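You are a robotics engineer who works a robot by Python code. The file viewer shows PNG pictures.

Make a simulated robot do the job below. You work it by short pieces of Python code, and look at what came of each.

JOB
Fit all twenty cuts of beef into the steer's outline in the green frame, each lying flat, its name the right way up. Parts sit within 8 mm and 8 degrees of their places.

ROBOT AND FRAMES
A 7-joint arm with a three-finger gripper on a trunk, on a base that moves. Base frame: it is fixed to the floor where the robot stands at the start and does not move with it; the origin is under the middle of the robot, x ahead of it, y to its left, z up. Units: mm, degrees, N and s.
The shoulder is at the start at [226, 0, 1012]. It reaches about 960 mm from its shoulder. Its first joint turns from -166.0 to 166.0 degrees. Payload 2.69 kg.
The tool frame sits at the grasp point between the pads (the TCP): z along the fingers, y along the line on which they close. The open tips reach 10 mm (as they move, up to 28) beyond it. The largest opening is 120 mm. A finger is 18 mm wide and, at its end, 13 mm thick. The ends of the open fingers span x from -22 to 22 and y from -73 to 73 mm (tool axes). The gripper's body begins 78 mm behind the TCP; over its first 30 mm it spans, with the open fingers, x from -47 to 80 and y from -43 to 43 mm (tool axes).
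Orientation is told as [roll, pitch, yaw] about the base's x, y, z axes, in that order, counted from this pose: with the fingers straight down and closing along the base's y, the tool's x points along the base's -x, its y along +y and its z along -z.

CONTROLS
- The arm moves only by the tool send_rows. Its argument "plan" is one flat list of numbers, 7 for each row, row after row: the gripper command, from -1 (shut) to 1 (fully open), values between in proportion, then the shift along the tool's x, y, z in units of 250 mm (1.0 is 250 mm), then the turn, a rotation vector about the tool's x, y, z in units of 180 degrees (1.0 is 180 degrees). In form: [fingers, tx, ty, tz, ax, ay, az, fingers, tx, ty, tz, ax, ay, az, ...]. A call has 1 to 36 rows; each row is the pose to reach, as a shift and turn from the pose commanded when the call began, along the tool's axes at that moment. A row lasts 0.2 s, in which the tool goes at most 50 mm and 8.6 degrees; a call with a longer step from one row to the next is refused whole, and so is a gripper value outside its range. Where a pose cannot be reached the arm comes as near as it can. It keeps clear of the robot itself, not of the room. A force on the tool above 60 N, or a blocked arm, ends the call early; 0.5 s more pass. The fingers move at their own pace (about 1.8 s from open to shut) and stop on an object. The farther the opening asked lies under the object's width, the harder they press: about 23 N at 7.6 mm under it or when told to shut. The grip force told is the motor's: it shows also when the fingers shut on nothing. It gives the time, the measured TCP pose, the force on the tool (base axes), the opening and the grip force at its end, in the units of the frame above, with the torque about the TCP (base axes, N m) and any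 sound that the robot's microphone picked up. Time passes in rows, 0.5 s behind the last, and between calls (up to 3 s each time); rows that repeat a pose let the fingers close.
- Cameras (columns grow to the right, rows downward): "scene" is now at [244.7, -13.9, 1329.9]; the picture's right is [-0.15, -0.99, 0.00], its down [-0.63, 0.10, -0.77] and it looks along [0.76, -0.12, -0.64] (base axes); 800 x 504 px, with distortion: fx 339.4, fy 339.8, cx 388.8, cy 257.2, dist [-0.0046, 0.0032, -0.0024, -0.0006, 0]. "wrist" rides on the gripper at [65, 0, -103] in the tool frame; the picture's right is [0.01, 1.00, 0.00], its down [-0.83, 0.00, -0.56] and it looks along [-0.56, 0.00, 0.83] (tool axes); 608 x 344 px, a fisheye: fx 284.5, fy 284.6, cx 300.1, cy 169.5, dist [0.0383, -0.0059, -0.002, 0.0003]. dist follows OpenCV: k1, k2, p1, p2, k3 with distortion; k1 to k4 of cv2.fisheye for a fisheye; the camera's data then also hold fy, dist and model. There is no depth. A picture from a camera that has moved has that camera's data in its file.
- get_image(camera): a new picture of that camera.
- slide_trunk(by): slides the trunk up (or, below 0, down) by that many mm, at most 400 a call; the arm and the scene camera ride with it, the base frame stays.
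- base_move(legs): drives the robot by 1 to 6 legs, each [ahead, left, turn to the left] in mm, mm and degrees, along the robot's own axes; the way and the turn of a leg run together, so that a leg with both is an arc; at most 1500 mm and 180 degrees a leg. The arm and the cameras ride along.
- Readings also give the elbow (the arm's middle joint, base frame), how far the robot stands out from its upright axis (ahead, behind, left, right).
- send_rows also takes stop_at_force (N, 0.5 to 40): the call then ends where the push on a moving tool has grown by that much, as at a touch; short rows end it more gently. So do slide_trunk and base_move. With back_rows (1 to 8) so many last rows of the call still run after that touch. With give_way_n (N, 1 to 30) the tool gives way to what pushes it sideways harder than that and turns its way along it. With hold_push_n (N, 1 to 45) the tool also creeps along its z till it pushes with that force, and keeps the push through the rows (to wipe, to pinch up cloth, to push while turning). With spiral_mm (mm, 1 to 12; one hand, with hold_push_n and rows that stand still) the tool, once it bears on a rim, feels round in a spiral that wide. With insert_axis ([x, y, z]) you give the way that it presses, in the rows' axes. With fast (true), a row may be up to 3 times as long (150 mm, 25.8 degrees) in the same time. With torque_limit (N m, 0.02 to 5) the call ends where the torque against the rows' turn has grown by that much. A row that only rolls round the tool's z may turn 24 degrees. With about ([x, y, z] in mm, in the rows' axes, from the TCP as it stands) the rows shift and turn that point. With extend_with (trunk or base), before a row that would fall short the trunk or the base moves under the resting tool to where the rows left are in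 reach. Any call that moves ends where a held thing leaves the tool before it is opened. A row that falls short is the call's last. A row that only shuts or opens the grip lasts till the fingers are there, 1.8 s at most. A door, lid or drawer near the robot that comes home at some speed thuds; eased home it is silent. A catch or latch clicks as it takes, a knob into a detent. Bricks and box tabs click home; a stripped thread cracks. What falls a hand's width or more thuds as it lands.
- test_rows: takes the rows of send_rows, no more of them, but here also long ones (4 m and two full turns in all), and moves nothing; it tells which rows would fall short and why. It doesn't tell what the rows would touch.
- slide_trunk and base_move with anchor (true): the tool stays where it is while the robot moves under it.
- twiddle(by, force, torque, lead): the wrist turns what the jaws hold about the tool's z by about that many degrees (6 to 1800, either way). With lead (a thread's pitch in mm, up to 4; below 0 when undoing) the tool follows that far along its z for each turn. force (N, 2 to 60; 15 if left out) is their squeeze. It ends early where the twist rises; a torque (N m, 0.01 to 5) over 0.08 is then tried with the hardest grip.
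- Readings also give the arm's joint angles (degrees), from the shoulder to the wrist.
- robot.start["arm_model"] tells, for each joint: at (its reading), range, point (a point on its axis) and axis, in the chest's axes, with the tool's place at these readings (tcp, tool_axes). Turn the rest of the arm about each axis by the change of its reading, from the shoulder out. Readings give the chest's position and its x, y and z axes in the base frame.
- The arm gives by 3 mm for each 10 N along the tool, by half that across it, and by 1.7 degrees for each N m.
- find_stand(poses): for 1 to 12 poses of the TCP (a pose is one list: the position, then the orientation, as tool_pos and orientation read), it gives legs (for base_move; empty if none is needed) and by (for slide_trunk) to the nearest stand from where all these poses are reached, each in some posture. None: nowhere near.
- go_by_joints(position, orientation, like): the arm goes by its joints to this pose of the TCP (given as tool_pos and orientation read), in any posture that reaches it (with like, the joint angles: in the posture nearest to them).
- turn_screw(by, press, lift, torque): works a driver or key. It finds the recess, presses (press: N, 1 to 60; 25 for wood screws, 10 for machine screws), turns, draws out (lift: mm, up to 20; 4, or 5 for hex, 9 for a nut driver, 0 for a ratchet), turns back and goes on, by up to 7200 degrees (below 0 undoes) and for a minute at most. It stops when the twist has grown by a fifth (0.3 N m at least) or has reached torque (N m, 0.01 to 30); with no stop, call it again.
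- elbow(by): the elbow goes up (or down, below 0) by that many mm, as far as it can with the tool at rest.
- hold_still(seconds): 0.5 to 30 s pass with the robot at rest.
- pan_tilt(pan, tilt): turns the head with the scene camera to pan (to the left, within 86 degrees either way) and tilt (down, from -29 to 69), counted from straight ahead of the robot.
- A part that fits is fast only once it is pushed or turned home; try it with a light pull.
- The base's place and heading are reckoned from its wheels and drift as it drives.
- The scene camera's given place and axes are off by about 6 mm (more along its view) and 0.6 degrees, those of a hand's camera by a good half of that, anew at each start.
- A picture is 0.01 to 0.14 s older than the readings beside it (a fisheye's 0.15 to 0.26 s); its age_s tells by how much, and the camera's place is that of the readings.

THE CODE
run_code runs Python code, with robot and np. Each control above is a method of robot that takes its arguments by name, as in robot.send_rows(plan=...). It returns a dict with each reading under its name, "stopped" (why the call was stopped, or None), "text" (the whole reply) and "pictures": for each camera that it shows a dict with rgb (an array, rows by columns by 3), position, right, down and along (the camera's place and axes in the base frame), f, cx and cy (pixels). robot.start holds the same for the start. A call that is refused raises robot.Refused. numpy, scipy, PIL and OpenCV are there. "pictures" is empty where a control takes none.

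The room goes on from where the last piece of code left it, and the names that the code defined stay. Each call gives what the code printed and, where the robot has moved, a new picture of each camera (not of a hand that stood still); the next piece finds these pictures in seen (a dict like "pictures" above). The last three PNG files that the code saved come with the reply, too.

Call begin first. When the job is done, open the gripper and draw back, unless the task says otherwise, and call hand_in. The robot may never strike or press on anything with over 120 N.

Request:
begin()

```text
The code runs in /workdir/runs/start0.
t: 0.0
tool_pos: [507.5, 143.2, 1017.1]
orientation: [0.0, 0.0, 0.0]
ft_force: [0.5, 0.7, -0.2]
wrist_torque: [-0.02, -0.03, -0.01]
width: 120.1
gripper_force: 0.2
joint angles: [-88.5, 98.6, 52.3, 124.7, 59.1, 114.4, 134.1]
elbow: [263.2, 352.1, 1087.7]
trunk travel left (down, up): [-589.0, 24.0]
robot x, y, heading: [0.3, 2.6, 0.0]
stands out: [559.0, 306.0, 422.0, 306.0]
chest position: [126.4, -0.1, 1011.2]
chest axes: [[1.0, 0.0, 0.0], [0.0, 1.0, 0.0], [0.0, 0.0, 1.0]]
head pan, tilt: [-8.9, 39.6]
at 0 s; pictures: scene, wrist
```

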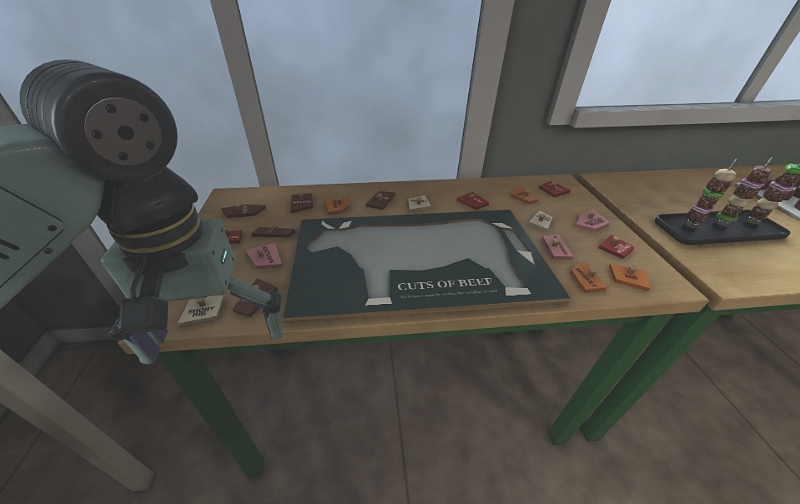

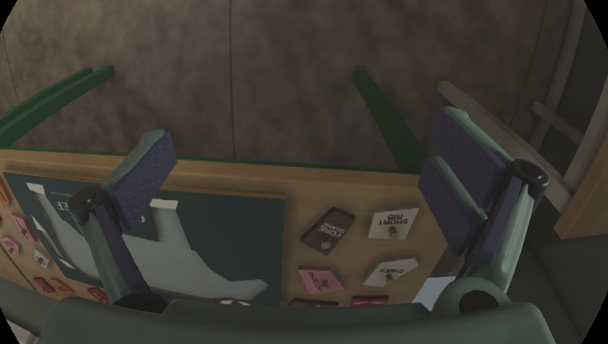

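```python
import cv2, time
from PIL import Image
s=robot.start
for k,v in s.items():
    if k not in('pictures','text'): print(k,v)
for c,p in s['pictures'].items():
    print(c,{k:(v if k!='rgb' else v.shape) for k,v in p.items()})
im=s['pictures']['scene']['rgb']
Image.fromarray(im[160:350,160:680]).resize((1560,570),Image.LANCZOS).save('a.png')
print([m for m in dir(robot) if not m.startswith('_')])
```

```text
stopped None
t 0.0
tool_pos [507.5, 143.2, 1017.1]
orientation [0.0, 0.0, 0.0]
ft_force [0.5, 0.7, -0.2]
wrist_torque [-0.02, -0.03, -0.01]
width 120.1
gripper_force 0.2
joint angles [-88.5, 98.6, 52.3, 124.7, 59.1, 114.4, 134.1]
elbow [263.2, 352.1, 1087.7]
trunk travel left (down, up) [-589.0, 24.0]
robot x, y, heading [0.3, 2.6, 0.0]
stands out [559.0, 306.0, 422.0, 306.0]
chest position [126.4, -0.1, 1011.2]
chest axes [[1.0, 0.0, 0.0], [0.0, 1.0, 0.0], [0.0, 0.0, 1.0]]
head pan, tilt [-8.9, 39.6]
arm_model {'at': [-88.54, 98.6, 52.26, 124.67, 59.14, 114.37, 134.08], 'range': [[-164.0, 164.0], [-66.0, 124.0], [-147.0, 147.0], [2.0, 147.0], [-164.0, 164.0], [-115.0, 115.0], [-172.0, 172.0]], 'point': [[100.0, 0.0, 100.0], [100.0, 0.0, 0.0], [102.7, 106.8, 16.1], [136.9, 351.9, 75.2], [226.5, 303.0, 139.2], [381.7, 142.9, 240.2], [381.7, 142.9, 170.2]], 'axis': [[0.0, 0.0, -1.0], [0.9997, -0.0255, 0.0], [0.0253, 0.9884, 0.1495], [0.6149, 0.1025, -0.7819], [0.6339, -0.6541, 0.4127], [0.7181, 0.696, 0.0], [0.0001, -0.0001, -1.0]], 'slides': [False, False, False, False, False, False, False], 'tcp': [381.7, 142.8, 4.8], 'tool_axes': [[-1.0, -0.0005, -0.0001], [-0.0005, 1.0, -0.0001], [0.0001, -0.0001, -1.0]]}
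scene {'position': array([ 244.7,  -13.9, 1329.9]), 'right': array([-0.154 , -0.9881,  0.    ]), 'down': array([-0.6305,  0.0983, -0.77  ]), 'along': array([ 0.7608, -0.1186, -0.6381]), 'f': 339.4, 'cx': 388.8, 'cy': 257.2, 'fy': 339.8, 'dist': array([-0.0046,  0.0032, -0.0024, -0.0006,  0.    ]), 'model': 'radial', 'age_s': 0.027, 'rgb': (504, 800, 3)}
wrist {'position': array([ 443. ,  143. , 1119.2]), 'right': array([-0.0044,  1.    ,  0.0021]), 'down': array([0.8312, 0.0025, 0.5559]), 'along': array([ 0.5559,  0.0041, -0.8313]), 'f': 284.5, 'cx': 300.1, 'cy': 169.5, 'fy': 284.6, 'dist': array([ 0.0383, -0.0059, -0.002 ,  0.0003]), 'model': 'fisheye', 'age_s': 0.201, 'rgb': (344, 608, 3)}
['Refused', 'start']
at 0 s; pictures: a.png
```

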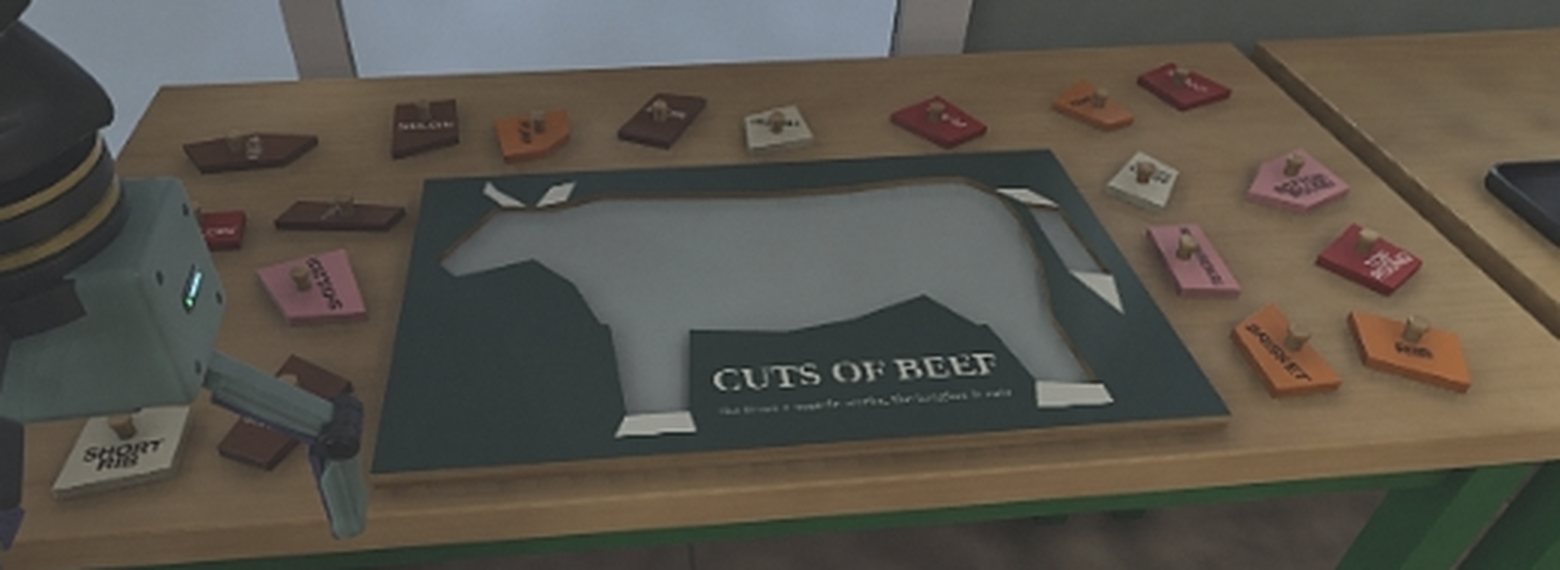

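```python
src = r'''
import numpy as np, cv2, pickle, os
from PIL import Image
from scipy.spatial.transform import Rotation as Rot
R0=np.diag([-1.,1,-1])
def ori2R(o): return Rot.from_euler('xyz',o,degrees=True).as_matrix()@R0
def R2ori(R): return Rot.from_matrix(R@R0.T).as_euler('xyz',degrees=True)
def camR(p): 
    M=np.array([p['right'],p['down'],p['along']],float).T
    u,s,vt=np.linalg.svd(M); return u@vt
def Kof(p): return np.array([[p['f'],0,p['cx']],[0,p.get('fy',p['f']),p['cy']],[0,0,1.]])
def unproj_c(p,uv):
    uv=np.asarray(uv,float).reshape(-1,2)
    x=(uv[:,0]-p['cx'])/p['f']; y=(uv[:,1]-p['cy'])/p['fy']
    if p['model']=='fisheye':
        k=p['dist']; td=np.hypot(x,y); t=td.copy()
        for i in range(8):
            t=t-(t*(1+k[0]*t**2+k[1]*t**4+k[2]*t**6+k[3]*t**8)-td)/(1+3*k[0]*t**2+5*k[1]*t**4+7*k[2]*t**6+9*k[3]*t**8)
        s=np.sin(t)/np.maximum(td,1e-9)
        return np.stack([x*s,y*s,np.cos(t)],1)
    n=cv2.undistortPoints(uv.reshape(-1,1,2),Kof(p),np.array(p['dist'],float)).reshape(-1,2)
    d=np.c_[n,np.ones(len(n))]; return d/np.linalg.norm(d,axis=1)[:,None]
def rays(p,uv): return unproj_c(p,uv)@camR(p).T
def proj_c(p,Q):
    if p['model']=='fisheye':
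        k=p['dist']; r=np.hypot(Q[:,0],Q[:,1]); t=np.arctan2(r,Q[:,2])
        td=t*(1+k[0]*t**2+k[1]*t**4+k[2]*t**6+k[3]*t**8); s=td/np.maximum(r,1e-9)
        return np.stack([p['cx']+p['f']*Q[:,0]*s,p['cy']+p['fy']*Q[:,1]*s],1)
    k=p['dist']; z=np.maximum(Q[:,2],1e-6); x=Q[:,0]/z;y=Q[:,1]/z; r2=x*x+y*y
    c=1+k[0]*r2+k[1]*r2**2+k[4]*r2**3
    xd=x*c+2*k[2]*x*y+k[3]*(r2+2*x*x); yd=y*c+k[2]*(r2+2*y*y)+2*k[3]*x*y
    return np.stack([p['cx']+p['f']*xd,p['cy']+p['fy']*yd],1)
def proj(p,P):
    P=np.asarray(P,float).reshape(-1,3)
    return proj_c(p,(P-p['position'])@camR(p))
def onz(p,uv,z):
    d=rays(p,uv); t=(z-p['position'][2])/d[:,2]
    return p['position']+d*t[:,None]
def tri(obs):
    A=np.zeros((3,3));b=np.zeros(3)
    for p,uv in obs:
        d=rays(p,uv)[0]; M=np.eye(3)-np.outer(d,d); A+=M;b+=M@p['position']
    X=np.linalg.solve(A,b)
    return X,[np.round(proj(p,X)[0]-uv,1) for p,uv in obs]
def ortho(p,z,xr,yr,res=0.5,img=None,interp=cv2.INTER_CUBIC):
    # picture: up = +x, right = -y
    xs=np.arange(xr[1],xr[0],-res); ys=np.arange(yr[1],yr[0],-res)
    X,Y=np.meshgrid(xs,ys,indexing='ij')
    uv=proj(p,np.stack([X.ravel(),Y.ravel(),np.full(X.size,z)],1)).astype(np.float32).reshape(X.shape+(2,))
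    return cv2.remap(p['rgb'] if img is None else img,uv[...,0],uv[...,1],interp)
def save(a,n): Image.fromarray(np.clip(a,0,255).astype(np.uint8)).save(n)
'''
open('lib.py','w').write(src); exec(src)
S=s['pictures']['scene'];W=s['pictures']['wrist']
print(tri([(S,(285,316.5)),(W,(286,194))]))
print(tri([(S,(201.5,301)),(W,(394,232))]))
print(tri([(S,(260.5,251)),(W,(324,283))]))
print(tri([(S,(365.5,305)),(W,(177,200))]))
```

```text
(array([703.56344391, 122.49426949, 808.31551231]), [array([-0.8,  4.7]), array([-1.6,  6.2])])
(array([838.90386038, 328.8676156 , 751.09102442]), [array([0.4, 1.5]), array([0.4, 1.8])])
(array([940.50379868, 196.69918234, 798.34950665]), [array([1.4, 2.6]), array([1.3, 3.3])])
(array([706.35240379, -38.58256845, 817.13171837]), [array([0. , 2.7]), array([-0.4,  3.6])])
at 0 s; pictures: none, as the robot has not moved
```

```python
o=ortho(S,790,(600,1400),(-900,500),1.0)
for x in range(600,1401,100): cv2.line(o,(0,1400-x),(20,1400-x),(255,255,0),1); cv2.putText(o,str(x),(22,1400-x),0,0.4,(255,255,0))
for y in range(-900,501,100): cv2.line(o,(500-y,0),(500-y,20),(255,255,0),1); cv2.putText(o,str(y),(500-y,32),0,0.4,(255,255,0))
save(o*1.3,'a.png')
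print(onz(S,[(262,475),(557,442),(592,440)],0))
```

```text
[[ 727.38300614  355.49325237    0.        ]
 [ 669.65677739 -712.93613691    0.        ]
 [ 655.65230016 -845.66109511    0.        ]]
at 0 s; pictures: a.png
```

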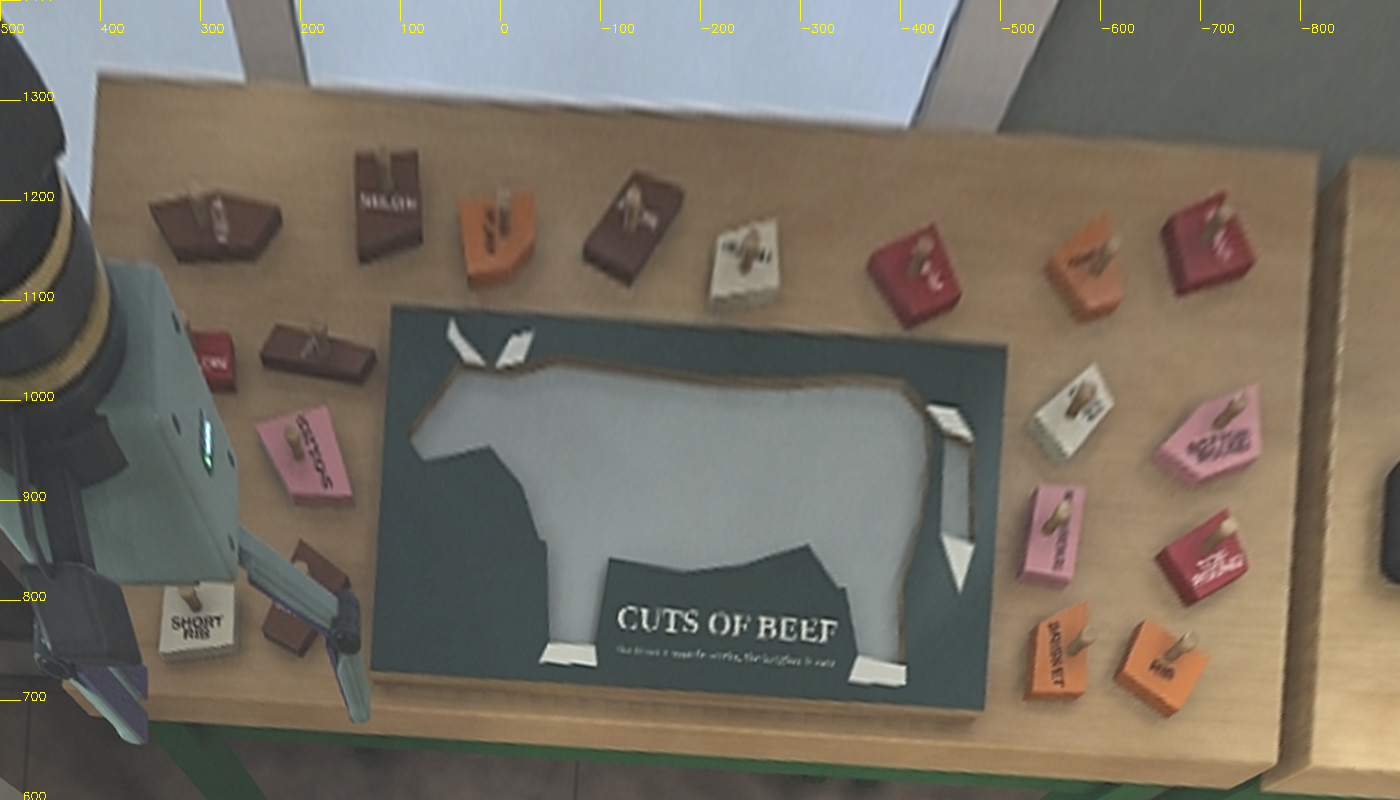

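```python
r=robot.pan_tilt(pan=0,tilt=69)
print(r['text'])
p=robot.get_image(camera='scene'); print(p.keys()); 
save(p['pictures']['scene']['rgb']*1.5,'a.png')
for poses in ([[1180,290,810,0,0,0]],[[1180,-200,810,0,0,0]],[[1180,290,810,0,0,0],[1150,-710,810,0,0,0]],[[1180,290,810,0,0,0],[900,-300,810,0,0,0],[760,300,810,0,0,0]]):
    print(robot.find_stand(poses=poses)['text'])
```

```text
t: 1.3
tool_pos: [507.5, 143.1, 1017.1]
orientation: [0.0, 0.0, 0.0]
ft_force: [0.3, 0.3, -0.5]
wrist_torque: [0.01, 0.07, -0.02]
width: 120.1
gripper_force: 0.0
joint angles: [-88.5, 98.6, 52.3, 124.7, 59.1, 114.4, 134.1]
elbow: [263.2, 352.1, 1087.7]
trunk travel left (down, up): [-589.0, 24.0]
robot x, y, heading: [0.3, 2.6, 0.0]
stands out: [559.0, 306.0, 422.0, 306.0]
chest position: [126.4, -0.1, 1011.2]
chest axes: [[1.0, 0.0, 0.0], [0.0, 1.0, 0.0], [0.0, 0.0, 1.0]]
head pan, tilt: [0.1, 68.8]
dict_keys(['stopped', 'text', 'taken', 'pictures'])
legs: [[450.0, 75.0, 0.0]]
by: 0.0
legs: [[375.0, -150.0, 0.0]]
by: 0.0
legs: [[525.0, -225.0, 0.0]]
by: 0.0
legs: [[450.0, 0.0, 0.0]]
by: 0.0
at 1 s; pictures: scene, wrist, a.png
```

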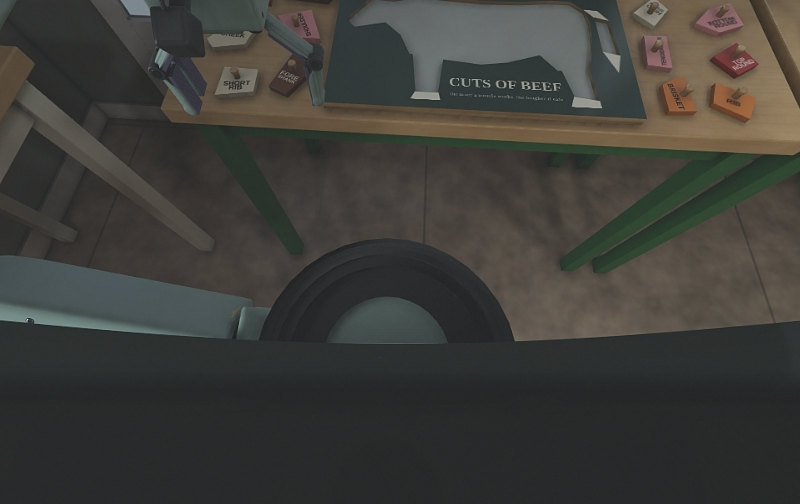

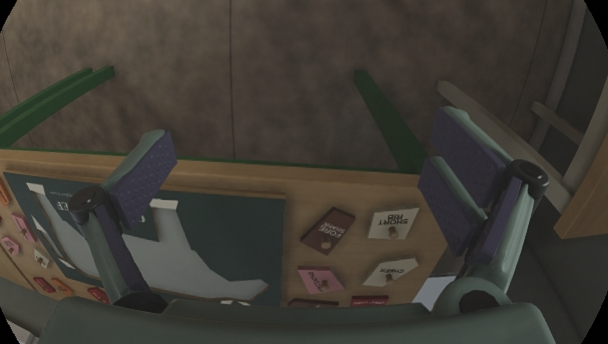

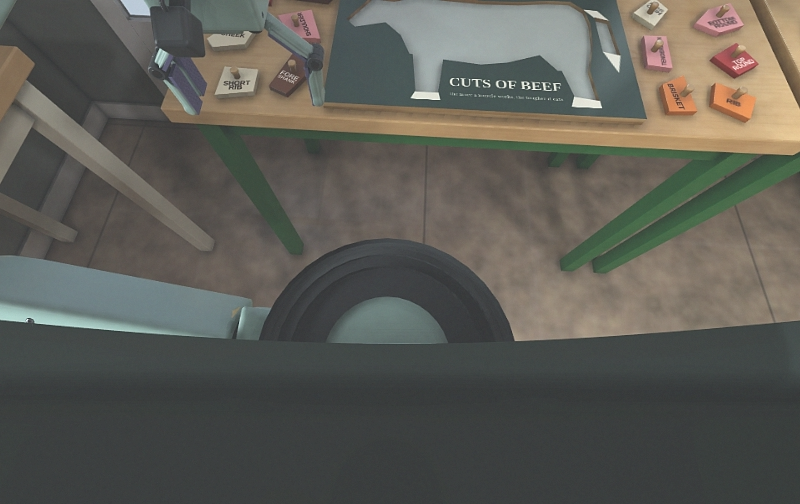

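```python
src2 = r'''
class St: pass
st=St(); st.last=None; st.g=1.0
LOG=[]
def upd(r):
    if 'tool_pos' in r: st.last=r
    return r
def cur(): return np.array(st.last['tool_pos'],float), ori2R(st.last['orientation'])
def mkrows(way,g=None,step=40,astep=7.5,P0=None,Rc=None,hold=0):
    if P0 is None: P0,Rc=cur()
    g=st.g if g is None else g
    rows=[];Pa,Ra=P0,Rc
    for Pb,Rb in way:
        Pb=np.array(Pb,float)
        rv=Rot.from_matrix(Ra.T@Rb).as_rotvec()
        n=max(1,int(np.ceil(max(np.linalg.norm(Pb-Pa)/step,np.degrees(np.linalg.norm(rv))/astep))))
        for i in range(1,n+1):
            P=Pa+(Pb-Pa)*i/n; R=Ra@Rot.from_rotvec(rv*i/n).as_matrix()
            rows.append([g,*(Rc.T@(P-P0)/250),*(Rot.from_matrix(Rc.T@R).as_rotvec()/np.pi)])
        Pa,Ra=Pb,Rb
    rows+= [rows[-1]]*hold
    return rows
def flat(rows): return [float(v) for r in rows for v in r]
def brief(r=None):
    r=r or st.last
    print('t',r['t'],'pos',r['tool_pos'],'ori',r['orientation'],'F',r['ft_force'],'w',r['width'],'gf',r['gripper_force'],'q',r['joint angles'],'elb',r['elbow'],'stop',r['stopped'])
def Ryaw(yaw,pitch=0,roll=0): return ori2R([roll,pitch,yaw])
'''
open('lib2.py','w').write(src2); exec(src2)
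upd(r)
P,R=cur()
rows=mkrows([(P,Ryaw(90)),(P,Ryaw(175))])
print(robot.test_rows(plan=flat(rows))['text'])
r=upd(robot.send_rows(plan=flat(rows))); print(r['text']); print(r.keys(), r['pictures'].keys())
robot.pan_tilt(pan=-10,tilt=45)
```

```text
every row is in reach
t: 6.5
tool_pos: [507.6, 142.9, 1016.9]
orientation: [0.1, 0.0, 175.1]
ft_force: [-0.1, -0.3, 0.0]
wrist_torque: [0.03, 0.0, -0.01]
width: 120.1
gripper_force: 0.0
joint angles: [-97.6, 111.2, 58.0, 124.7, 53.7, 101.5, -32.2]
elbow: [209.6, 328.9, 1161.6]
joints allow a turn about the tool's z of: [210.0, 0.0]
trunk travel left (down, up): [-589.0, 24.0]
robot x, y, heading: [0.3, 2.6, 0.0]
stands out: [595.0, 306.0, 408.0, 306.0]
chest position: [126.5, -0.0, 1011.1]
chest axes: [[1.0, 0.0, -0.0001], [0.0, 1.0, -0.0001], [0.0001, 0.0001, 1.0]]
head pan, tilt: [0.1, 68.8]
dict_keys(['stopped', 'text', 't', 'tool_pos', 'orientation', 'ft_force', 'wrist_torque', 'width', 'gripper_force', 'joint angles', 'elbow', "joints allow a turn about the tool's z of", 'trunk travel left (down, up)', 'robot x, y, heading', 'stands out', 'chest position', 'chest axes', 'head pan, tilt', 'pictures']) dict_keys([])
at 8 s; pictures: scene, wrist
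```

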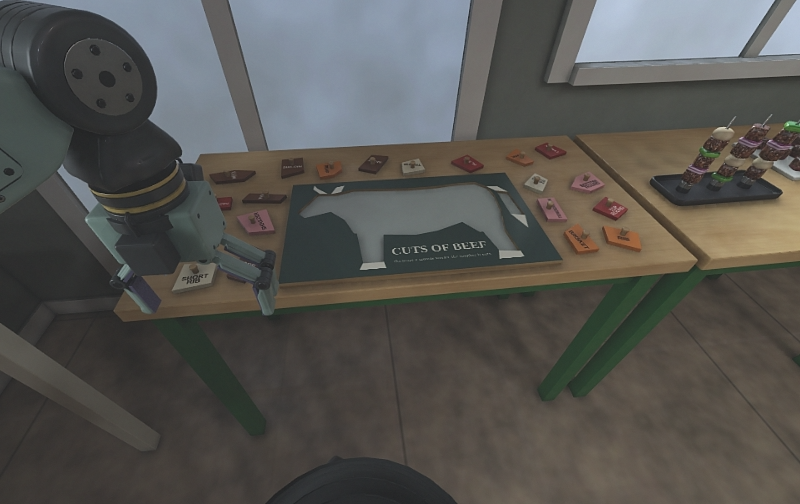

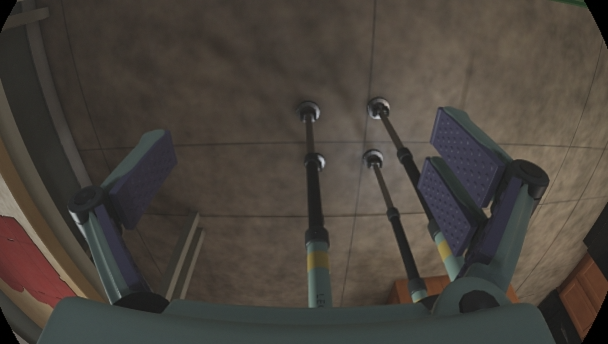

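```python
W=seen['wrist']
print(onz(W,[(308,110),(378,107),(314,160),(372,157)],20))
for z in (400,600,700,800): print(z,onz(W,[(318,260),(445,245)],z))
P,R=cur()
r=upd(robot.send_rows(plan=flat(mkrows([(P+[30,-40,0],Ryaw(175+20,-25))]))));brief()
```

```text
[[ 131.44302752  141.28461096   20.        ]
 [ 126.28440838 -152.89708456   20.        ]
 [-113.38408489  131.04625845   20.        ]
 [-118.66245501 -137.11279349   20.        ]]
400 [[-348.88357901  142.1327969   400.        ]
 [-338.26735988 -397.93128041  400.        ]]
600 [[ -92.99598062  140.7896071   600.        ]
 [ -85.33035046 -249.17328141  600.        ]]
700 [[  34.94781858  140.1180122   700.        ]
 [  41.13815425 -174.79428191  700.        ]]
800 [[ 162.89161777  139.4464173   800.        ]
 [ 167.60665895 -100.41528241  800.        ]]
t 9.2 pos [537.2, 103.7, 1018.4] ori [-0.3, -24.6, -164.8] F [0.1, -0.6, 0.7] w 120.1 gf 0.1 q [-78.4, 114.8, 73.4, 108.3, 41.0, 111.8, -55.3] elb [323.8, 310.5, 1173.8] stop None
at 9 s; pictures: scene, wrist
```

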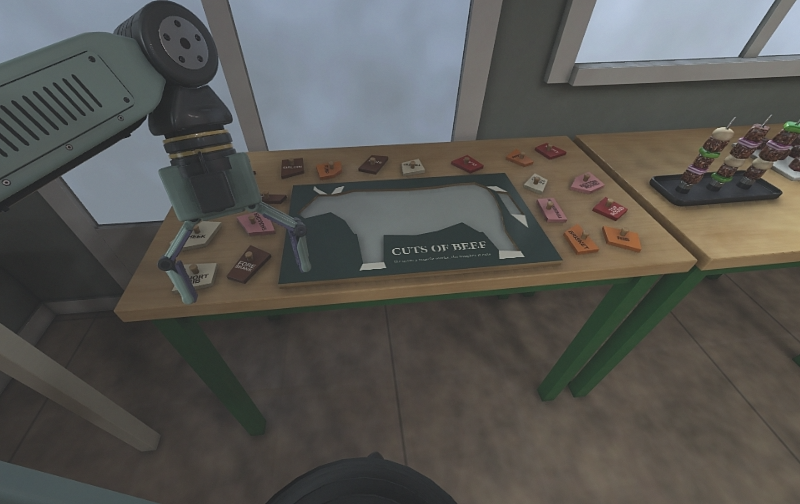

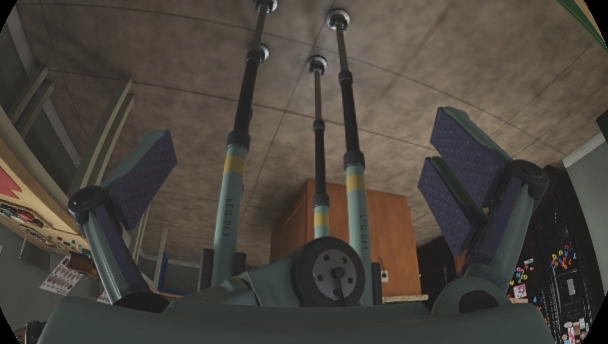

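```python
P,R=cur()
r=upd(robot.send_rows(plan=flat(mkrows([([560,60,1030],Ryaw(180,0))]))));brief()
r=upd(robot.base_move(legs=[[0,-185,0],[290,0,0],[0,0,-3.7]]));print(r['text'])
r=upd(robot.pan_tilt(pan=0,tilt=50))
```

```text
t 10.5 pos [561.7, 58.0, 1028.9] ori [0.1, -0.3, 180.1] F [-0.3, 0.3, -0.3] w 120.1 gf 0.0 q [-78.9, 114.6, 61.0, 119.0, 53.6, 100.9, -50.1] elb [320.1, 308.7, 1176.2] stop None
t: 14.7
tool_pos: [859.4, -165.7, 1028.0]
orientation: [0.1, -0.3, 176.2]
ft_force: [-0.1, -0.7, 0.0]
wrist_torque: [0.01, -0.01, 0.01]
width: 120.1
gripper_force: 0.1
joint angles: [-79.1, 114.5, 60.9, 119.2, 53.7, 100.7, -50.2]
elbow: [632.9, 99.2, 1178.1]
trunk travel left (down, up): [-589.0, 24.0]
robot x, y, heading: [296.6, -187.8, -4.1]
stands out: [650.0, 306.0, 384.0, 306.0]
chest position: [422.3, -194.4, 1012.7]
chest axes: [[0.9977, -0.0674, 0.0], [0.0674, 0.9977, -0.0002], [0.0, 0.0002, 1.0]]
head pan, tilt: [-10.1, 44.9]
at 16 s; pictures: scene, wrist
```

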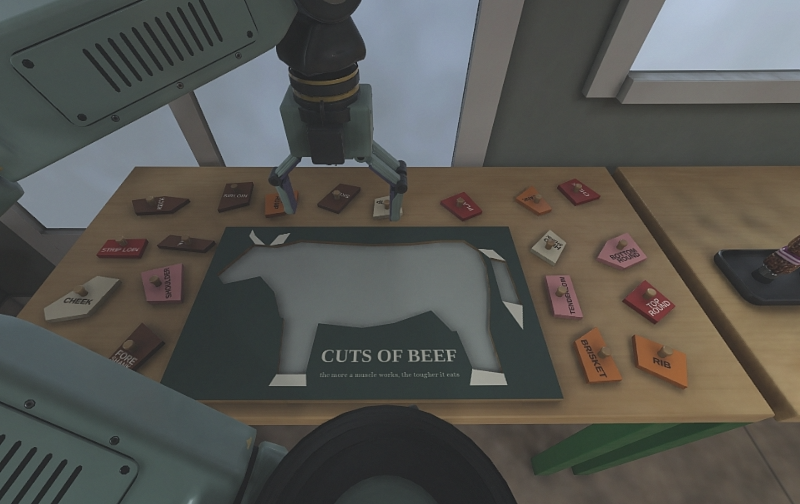

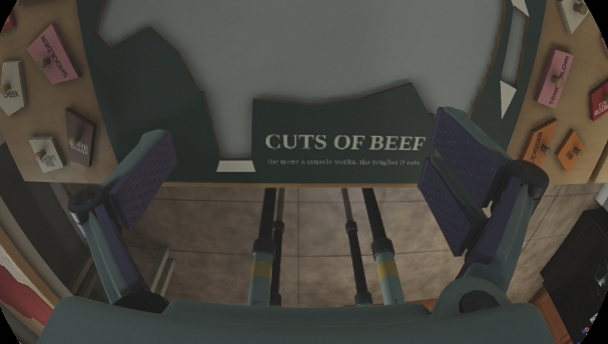

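```python
src3 = r'''
SH={}
def send(rows,**kw):
    r=upd(robot.send_rows(plan=flat(rows),**kw))
    if r['stopped']: print('STOPPED',r['stopped'])
    return r
def goto(P,R,g=None,step=40,astep=7.5,hold=1,via=(),test=True,**kw):
    if g is not None: st.g=g
    way=list(via)+[(np.array(P,float),R)]
    rows=mkrows(way,step=step,astep=astep,hold=hold)
    if len(rows)>36:
        # split at the 30th row
        P0,Rc=cur()
        a=rows[29]; Pm=P0+Rc@np.array(a[1:4])*250; Rm=Rc@Rot.from_rotvec(np.array(a[4:7])*np.pi).as_matrix()
        abs_rest=[(P0+Rc@np.array(a[1:4])*250,Rc@Rot.from_rotvec(np.array(a[4:7])*np.pi).as_matrix()) for a in rows[30:len(rows)-hold]] or [way[-1]]
        if test:
            t=robot.test_rows(plan=flat(rows[:30]))['text']
            if not t.startswith('every row'): raise RuntimeError(t)
        r=send(rows[:30],**kw)
        if r['stopped']: raise RuntimeError(r['stopped'])
        return goto(*abs_rest[-1],step=49,astep=8.5,hold=hold,via=abs_rest[:-1],test=test,**kw)
    if test:
        t=robot.test_rows(plan=flat(rows))['text']
        if not t.startswith('every row'): raise RuntimeError(t)
    r=send(rows,**kw)
    if r['stopped'] and not kw.get('stop_at_force'): raise RuntimeError(r['stopped'])
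    return r
def snap(name=None,cam='wrist',wait=0.5):
    if wait: upd(robot.hold_still(seconds=wait))
    p=dict(robot.get_image(camera=cam)['pictures'][cam])
    p['tool_pos']=np.array(st.last['tool_pos'],float); p['ori']=np.array(st.last['orientation'],float); p['q']=st.last['joint angles']; p['base']=st.last['robot x, y, heading']; p['width']=st.last['width']
    if name:
        SH[name]=p; os.makedirs('sh',exist_ok=True); pickle.dump(p,open('sh/%s.pk'%name,'wb'))
    return p
CAMT=np.array([65,0,-103.])
def campose(C,yaw,pitch=34):
    R=Ryaw(yaw,pitch); return np.array(C,float)-R@CAMT,R
def sheet(ims,n=2,gain=1.0):
    ims=[np.clip(i*gain,0,255).astype(np.uint8) for i in ims]
    while len(ims)%n: ims.append(np.zeros_like(ims[0]))
    return np.vstack([np.hstack(ims[i:i+n]) for i in range(0,len(ims),n)])
'''
open('lib3.py','w').write(src3); exec(src3)
for i,C in enumerate([(900,-200,1100),(900,-30,1100),(900,-380,1100),(1020,-200,1100)]):
    goto(*campose(C,176)); p=snap('a%d'%i); brief(); print(p['position'],p['along'])
save(sheet([SH['a%d'%i]['rgb'] for i in range(4)],2,1.6),'a.png')
```

```text
t 17.9 pos [905.4, -199.8, 979.2] ori [0.1, 33.8, 176.1] F [0.5, -1.0, 0.5] w 120.1 gf 0.1 q [-83.1, 105.4, 60.2, 142.1, 87.7, 80.2, -65.8] elb [614.9, 127.9, 1123.1] stop None
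[ 900.5 -201.  1100.7] [ 0.0027 -0.0022 -1.    ]
t 19.9 pos [904.6, -31.7, 978.9] ori [-0.4, 34.5, 175.7] F [0.5, 0.1, 0.1] w 120.1 gf 0.1 q [-103.9, 91.4, 60.4, 133.9, 86.3, 80.8, -32.2] elb [488.2, 161.4, 1036.9] stop None
[ 898.4  -31.4 1099.1] [ 1.060e-02 -2.000e-04 -9.999e-01]
t 22.8 pos [906.0, -376.0, 978.7] ori [0.2, 33.8, 176.1] F [-0.6, 0.4, -0.4] w 120.1 gf 0.1 q [-45.6, 110.9, 67.0, 134.6, 93.1, 92.2, -92.6] elb [788.4, -6.0, 1152.7] stop None
[ 901.2 -374.5 1100.1] [ 0.0015 -0.0046 -1.    ]
t 25.0 pos [1017.8, -203.9, 976.6] ori [0.1, 33.8, 176.1] F [0.1, -0.2, 0.3] w 120.1 gf 0.0 q [-68.2, 98.7, 67.8, 124.1, 98.8, 84.9, -57.8] elb [701.8, 104.9, 1079.7] stop None
[1014.2 -202.  1098.7] [-2.0e-04 -5.1e-03 -1.0e+00]
at 25 s; pictures: scene, wrist, a.png
```

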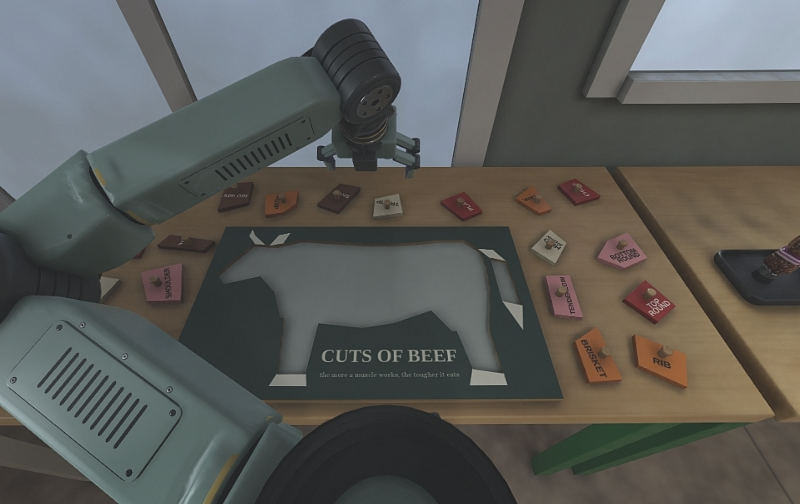

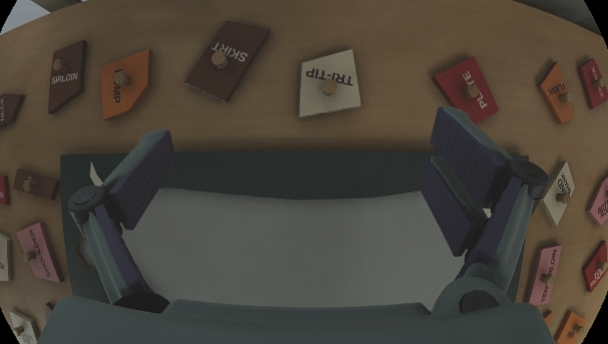

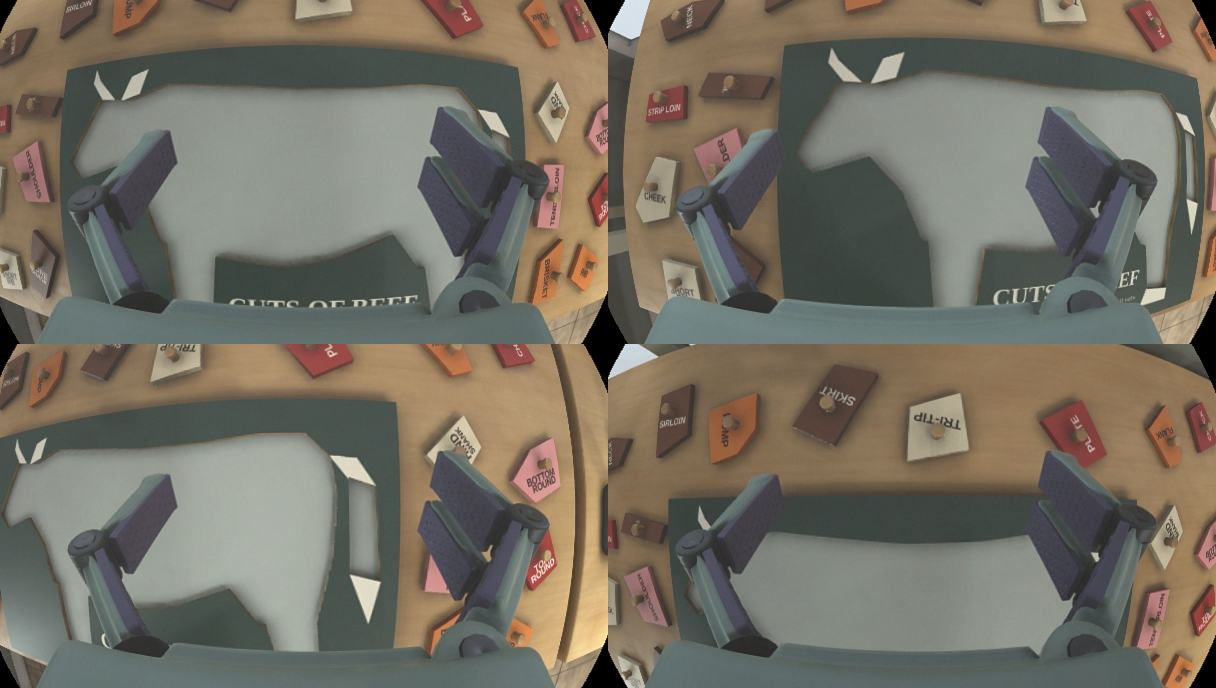

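```python
a=[SH['a%d'%i] for i in range(4)]
print(tri([(a[0],(67,68)),(a[1],(784-608,45)),(a[3],(668-608,499-344))]))
print(tri([(a[0],(518,67)),(a[2],(397,402-344)),(a[3],(1136-608,500-344))]))
print(tri([(a[0],(216,257)),(a[1],(985-608,249))]))
print(tri([(a[0],(392,235)),(a[2],(230,589-344))]))
def rel(d,n=1,hold=1):
    P,R=cur(); v=R.T@np.array(d)/250
    r=send([[st.g,*(v*(i+1)/n),0,0,0] for i in range(n)]+[[st.g,*v,0,0,0]]*hold)
    a=np.array(r['tool_pos'])-P
    r=upd(robot.hold_still(seconds=1.0)); print(d,a.round(1),(np.array(r['tool_pos'])-P).round(1),r['orientation'],r['robot x, y, heading'],r['chest position'])
rel([0,0,0]);rel([0,2,0]);rel([0,-2,0]);rel([0,30,0]);rel([0,-30,0]);rel([0,120,0],3);rel([0,-120,0],3);rel([0,120,0],3,4);rel([0,-120,0],3,4);rel([-60,0,0],4);rel([60,0,0],4)
```

```text
(array([1052.66844063,   98.28307394,  817.07467036]), [array([-0.2,  1.7]), array([ 0.3, -1.5]), array([ 0. , -0.5])])
(array([1013.68295875, -486.86795101,  819.02416241]), [array([-0.3,  0.3]), array([-0.7,  0.8]), array([ 1. , -0.9])])
(array([ 813.33301079, -106.17164247,  813.34655989]), [array([0. , 0.5]), array([-0.1, -0.5])])
(array([ 825.38031548, -296.0086472 ,  808.29511313]), [array([-0.1, -0.8]), array([0. , 0.8])])
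[0, 0, 0] [0. 0. 0.] [0. 0. 0.] [0.1, 33.8, 176.1] [296.8, -187.9, -4.1] [421.9, -195.0, 1011.8]
[0, 2, 0] [1.4 2.2 0.6] [1.4 2.1 0.7] [0.1, 33.8, 176.1] [296.8, -187.9, -4.1] [421.9, -195.0, 1011.8]
[0, -2, 0] [ 1.  -1.6  0.1] [ 1.  -1.4  0.1] [0.2, 33.8, 176.1] [296.8, -187.9, -4.1] [421.9, -195.0, 1011.8]
[0, 30, 0] [-1.2 28.9 -2. ] [-1.3 29.1 -2.1] [0.1, 33.8, 176.0] [296.8, -187.9, -4.1] [421.9, -195.0, 1011.8]
[0, -30, 0] [  1.4 -29.6   1.6] [  1.4 -29.4   1.7] [0.2, 33.8, 176.0] [296.8, -187.9, -4.1] [421.9, -195.0, 1011.8]
[0, 120, 0] [  0.8 119.5   3.9] [  0.7 119.3   3.9] [0.1, 33.9, 176.1] [296.8, -187.9, -4.1] [421.9, -195.0, 1011.8]
[0, -120, 0] [   0.3 -120.8   -3.8] [   0.5 -120.6   -3.7] [0.2, 33.9, 176.1] [296.8, -187.9, -4.1] [421.9, -195.0, 1012.4]
[0, 120, 0] [ -3.7 120.4   2.2] [ -3.7 120.3   2.2] [0.1, 33.9, 176.1] [296.8, -187.9, -4.1] [421.9, -195.0, 1012.4]
[0, -120, 0] [   0.4 -119.9   -0.8] [   0.4 -119.8   -0.9] [0.2, 33.9, 176.1] [296.8, -187.9, -4.1] [422.3, -194.7, 1012.6]
[-60, 0, 0] [-58.7  -0.2  -0.5] [-58.5  -0.2  -0.4] [0.2, 33.8, 176.2] [296.8, -187.9, -4.1] [422.3, -194.7, 1012.6]
[60, 0, 0] [60.9  1.2  1.7] [60.8  1.4  1.7] [0.3, 33.8, 176.2] [296.8, -187.9, -4.1] [422.3, -194.7, 1012.6]
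at 47 s; pictures: scene, wrist
```

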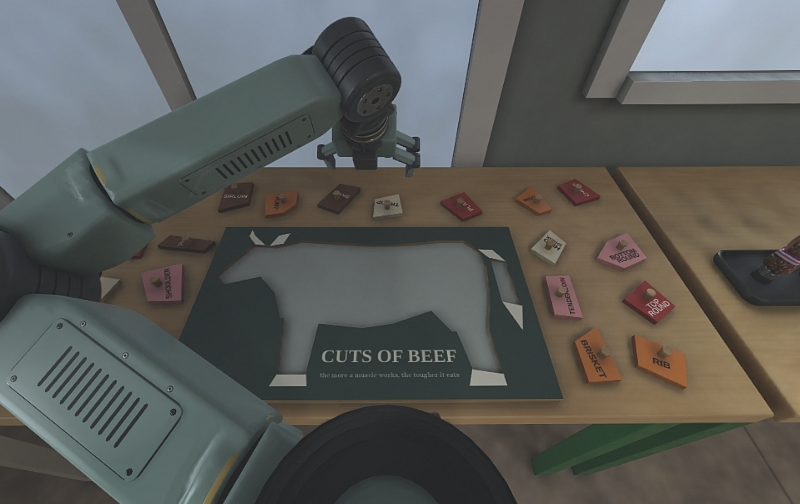

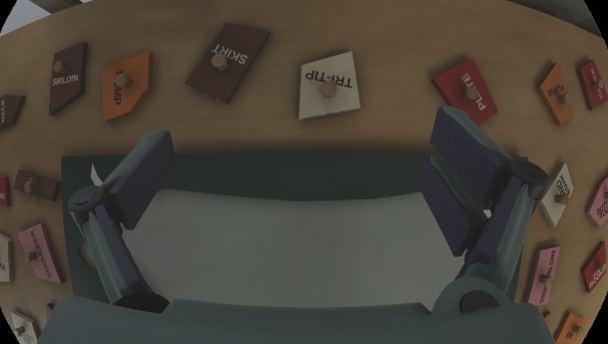

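```python
raw={'NECK':(1172,285),'SIRLOIN':(1195,112),'RUMP':(1160,3),'SKIRT':(1175,-135),'TRITIP':(1137,-245),'PLATE':(1125,-415),'FLANK':(1132,-588),'CHUCK':(1155,-708),
'STRIP':(1040,305),'OXTAIL':(1048,182),'SHOULDER':(945,195),'CHEEK':(930,315),'SHORTRIB':(785,302),'FORESHANK':(802,195),'HINDSHANK':(990,-572),'BOTTOMROUND':(962,-715),'TENDERLOIN':(865,-552),'TOPROUND':(842,-705),'BRISKET':(745,-560),'RIB':(732,-662)}
pos0={k:np.array([245,-14])+(np.array(v)-[245,-14])*0.955 for k,v in raw.items()}
SHO=np.array([522,-202.])
def view_piece(k,z=1010,pitch=30,suffix=''):
    c=pos0[k]; d=c-SHO; yaw=180+np.degrees(np.arctan2(d[1],d[0]))
    goto(*campose([*c,z],yaw,pitch),hold=2); p=snap('p_'+k+suffix); print(k,p['position'],st.last['joint angles'],st.last['elbow'])
ks=['TRITIP','PLATE','FLANK','CHUCK','BOTTOMROUND','HINDSHANK']
for k in ks: view_piece(k)
save(sheet([SH['p_'+k]['rgb'] for k in ks],2,1.6),'a.png')
```

```text
TRITIP [1096.3 -233.5 1008.9] [-57.1, 94.7, 81.5, 112.2, 107.5, 79.5, -57.1] [762.1, 69.0, 1047.9]
PLATE [1083.1 -398.1 1008.9] [-38.8, 95.7, 82.7, 108.3, 107.5, 78.1, -57.0] [832.5, -24.1, 1053.2]
FLANK [1092.1 -561.6 1009.9] [-17.0, 95.8, 84.3, 90.3, 105.7, 74.6, -47.1] [877.4, -153.3, 1051.4]
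CHUCK [1115.  -675.9 1006.7] [1.8, 95.2, 85.4, 65.8, 104.0, 71.4, -35.2] [874.8, -271.2, 1048.5]
BOTTOMROUND [ 931.9 -685.1 1015.7] [-4.3, 97.2, 83.3, 99.2, 104.8, 76.1, -51.1] [875.0, -234.2, 1060.2]
HINDSHANK [ 957.  -545.4 1007.3] [-24.3, 96.8, 82.0, 116.3, 106.1, 78.3, -60.3] [867.9, -111.2, 1058.1]
at 59 s; pictures: scene, wrist, a.png
```

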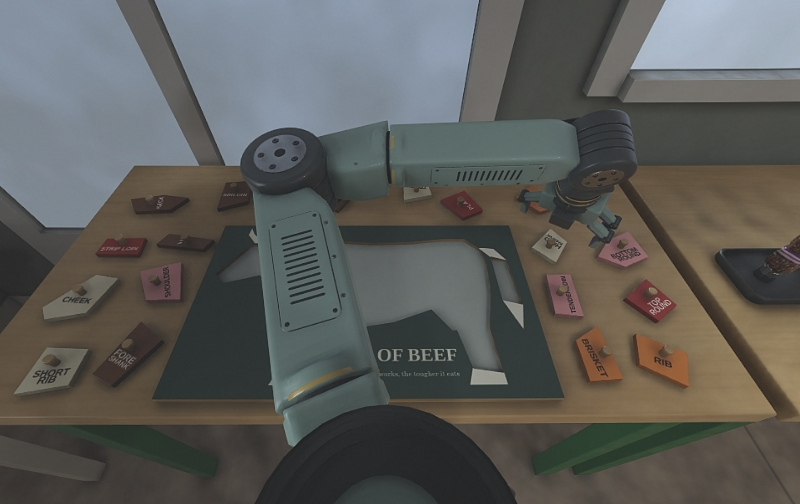

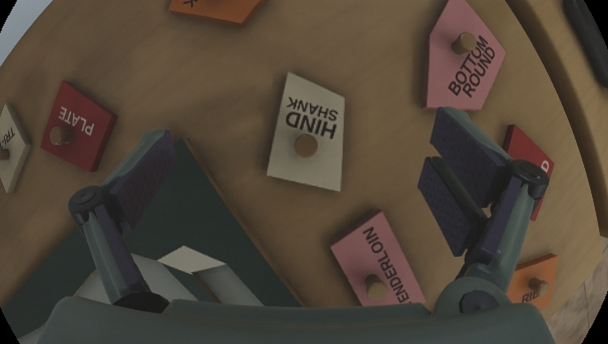

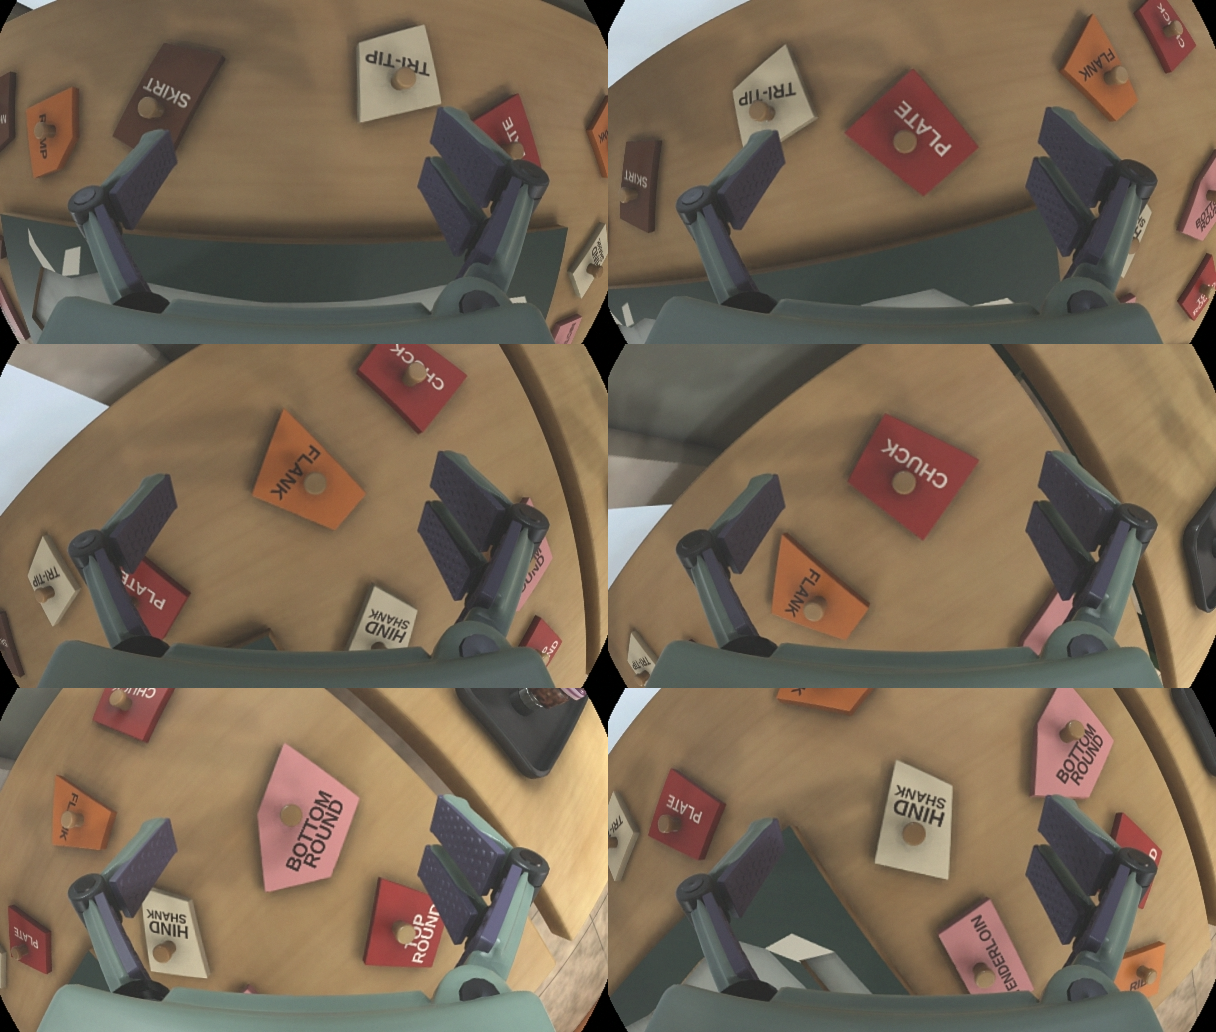

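```python
P_=lambda k:SH['p_'+k]
print('plate knob',tri([(P_('PLATE'),(296,141)),(P_('HINDSHANK'),(59,136)),(P_('TRITIP'),(516,150))]))
print('flank knob',tri([(P_('FLANK'),(315,140)),(P_('CHUCK'),(205,267)),(P_('PLATE'),(512,75)),(P_('BOTTOMROUND'),(69,131))]))
print('flank corner',tri([(P_('FLANK'),(284,64)),(P_('CHUCK'),(174,190)),(P_('PLATE'),(483,15))]))
print('tritip before',onz(SH['a3'],(329,87),835),'after',onz(P_('TRITIP'),(404,78),835),onz(P_('PLATE'),(152,112),835))
for k in ks: print(k,P_(k)['tool_pos'],P_(k)['ori'],P_(k)['age_s'])
save(sheet([ortho(p,813,(1000,1260),(-480,-60),0.7) for p in (SH['a3'],P_('TRITIP'),P_('PLATE'),seen['scene'])],2,1.6),'a.png')
```

```text
plate knob (array([1090.47643271, -399.55843761,  825.80900575]), [array([ 3.1, -0.5]), array([-1.3,  0.9]), array([-1.4, -0.5])])
flank knob (array([1092.34236863, -574.88580734,  826.91319469]), [array([ 1.4, -0.4]), array([1.4, 0.5]), array([-1.1, -1.3]), array([-0.8,  1. ])])
flank corner (array([1150.09901661, -585.40479044,  810.1060267 ]), [array([0.1, 1.1]), array([0.8, 0.3]), array([-0.2, -1.5])])
tritip before [[1090.89357411 -235.92998586  835.        ]] after [[1140.1084278  -302.61232546  835.        ]] [[1140.4885334  -312.71024833  835.        ]]
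TRITIP [1092.2 -232.1  888.4] [ -0.2  30.  176.4] 0.195
PLATE [1078.7 -396.1  886.4] [ -0.2  30.2 161.3] 0.21
FLANK [1087.2 -559.7  888.6] [1.000e-01 3.000e+01 1.476e+02] 0.215
CHUCK [1111.  -672.1  885.2] [  0.   29.9 141.6] 0.203
BOTTOMROUND [ 928.2 -682.9  893.6] [-1.000e-01  3.000e+01  1.298e+02] 0.208
HINDSHANK [ 952.  -543.4  884.2] [  0.2  30.1 141.9] 0.213
at 59 s; pictures: a.png
```

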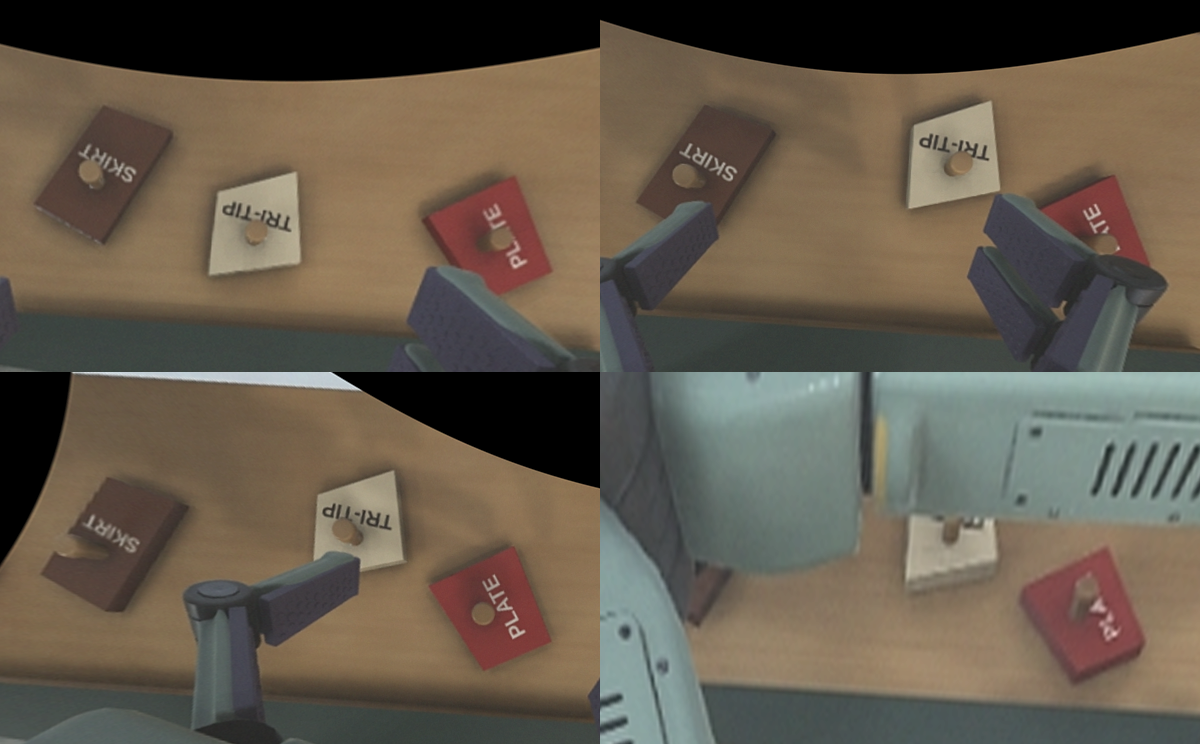

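```python
pos0['TRITIP']=np.array([1145,-308.])
ks=['TOPROUND','RIB','BRISKET','TENDERLOIN','TRITIP','SKIRT','RUMP','SIRLOIN']
SH['p_TRITIP0']=SH['p_TRITIP']
for k in ks: view_piece(k)
save(sheet([SH['p_'+k]['rgb'] for k in ks],2,1.6),'a.png')
```

```text
TOPROUND [ 812.2 -673.2 1012. ] [-4.4, 97.1, 82.1, 116.3, 105.7, 78.3, -59.9] [878.1, -232.2, 1062.9]
RIB [ 710.4 -631.8 1007.1] [-4.7, 97.8, 80.2, 132.3, 105.5, 80.1, -68.2] [877.2, -228.7, 1070.7]
BRISKET [ 725.3 -533.8 1013.4] [-19.8, 97.4, 74.7, 145.8, 101.7, 83.1, -73.2] [871.3, -136.7, 1068.5]
TENDERLOIN [ 839.2 -524.9 1007.6] [-26.9, 96.2, 78.4, 135.2, 105.1, 82.1, -68.3] [861.3, -92.0, 1061.2]
TRITIP [1143.3 -308.3 1011.5] [-44.1, 94.0, 81.4, 100.2, 107.9, 78.9, -51.9] [819.0, 4.0, 1043.1]
SKIRT [1130.7 -129.6 1011.2] [-62.6, 92.4, 80.3, 104.3, 109.2, 80.5, -52.7] [737.7, 88.3, 1035.0]
RUMP [1121.    -1.2 1008.1] [-72.2, 91.6, 80.4, 100.3, 109.8, 80.0, -51.5] [688.6, 120.2, 1031.1]
SIRLOIN [1150.5  107.3 1010.4] [-71.5, 91.8, 80.7, 83.6, 109.5, 77.0, -43.2] [687.2, 118.1, 1031.0]
at 74 s; pictures: scene, wrist, a.png
```

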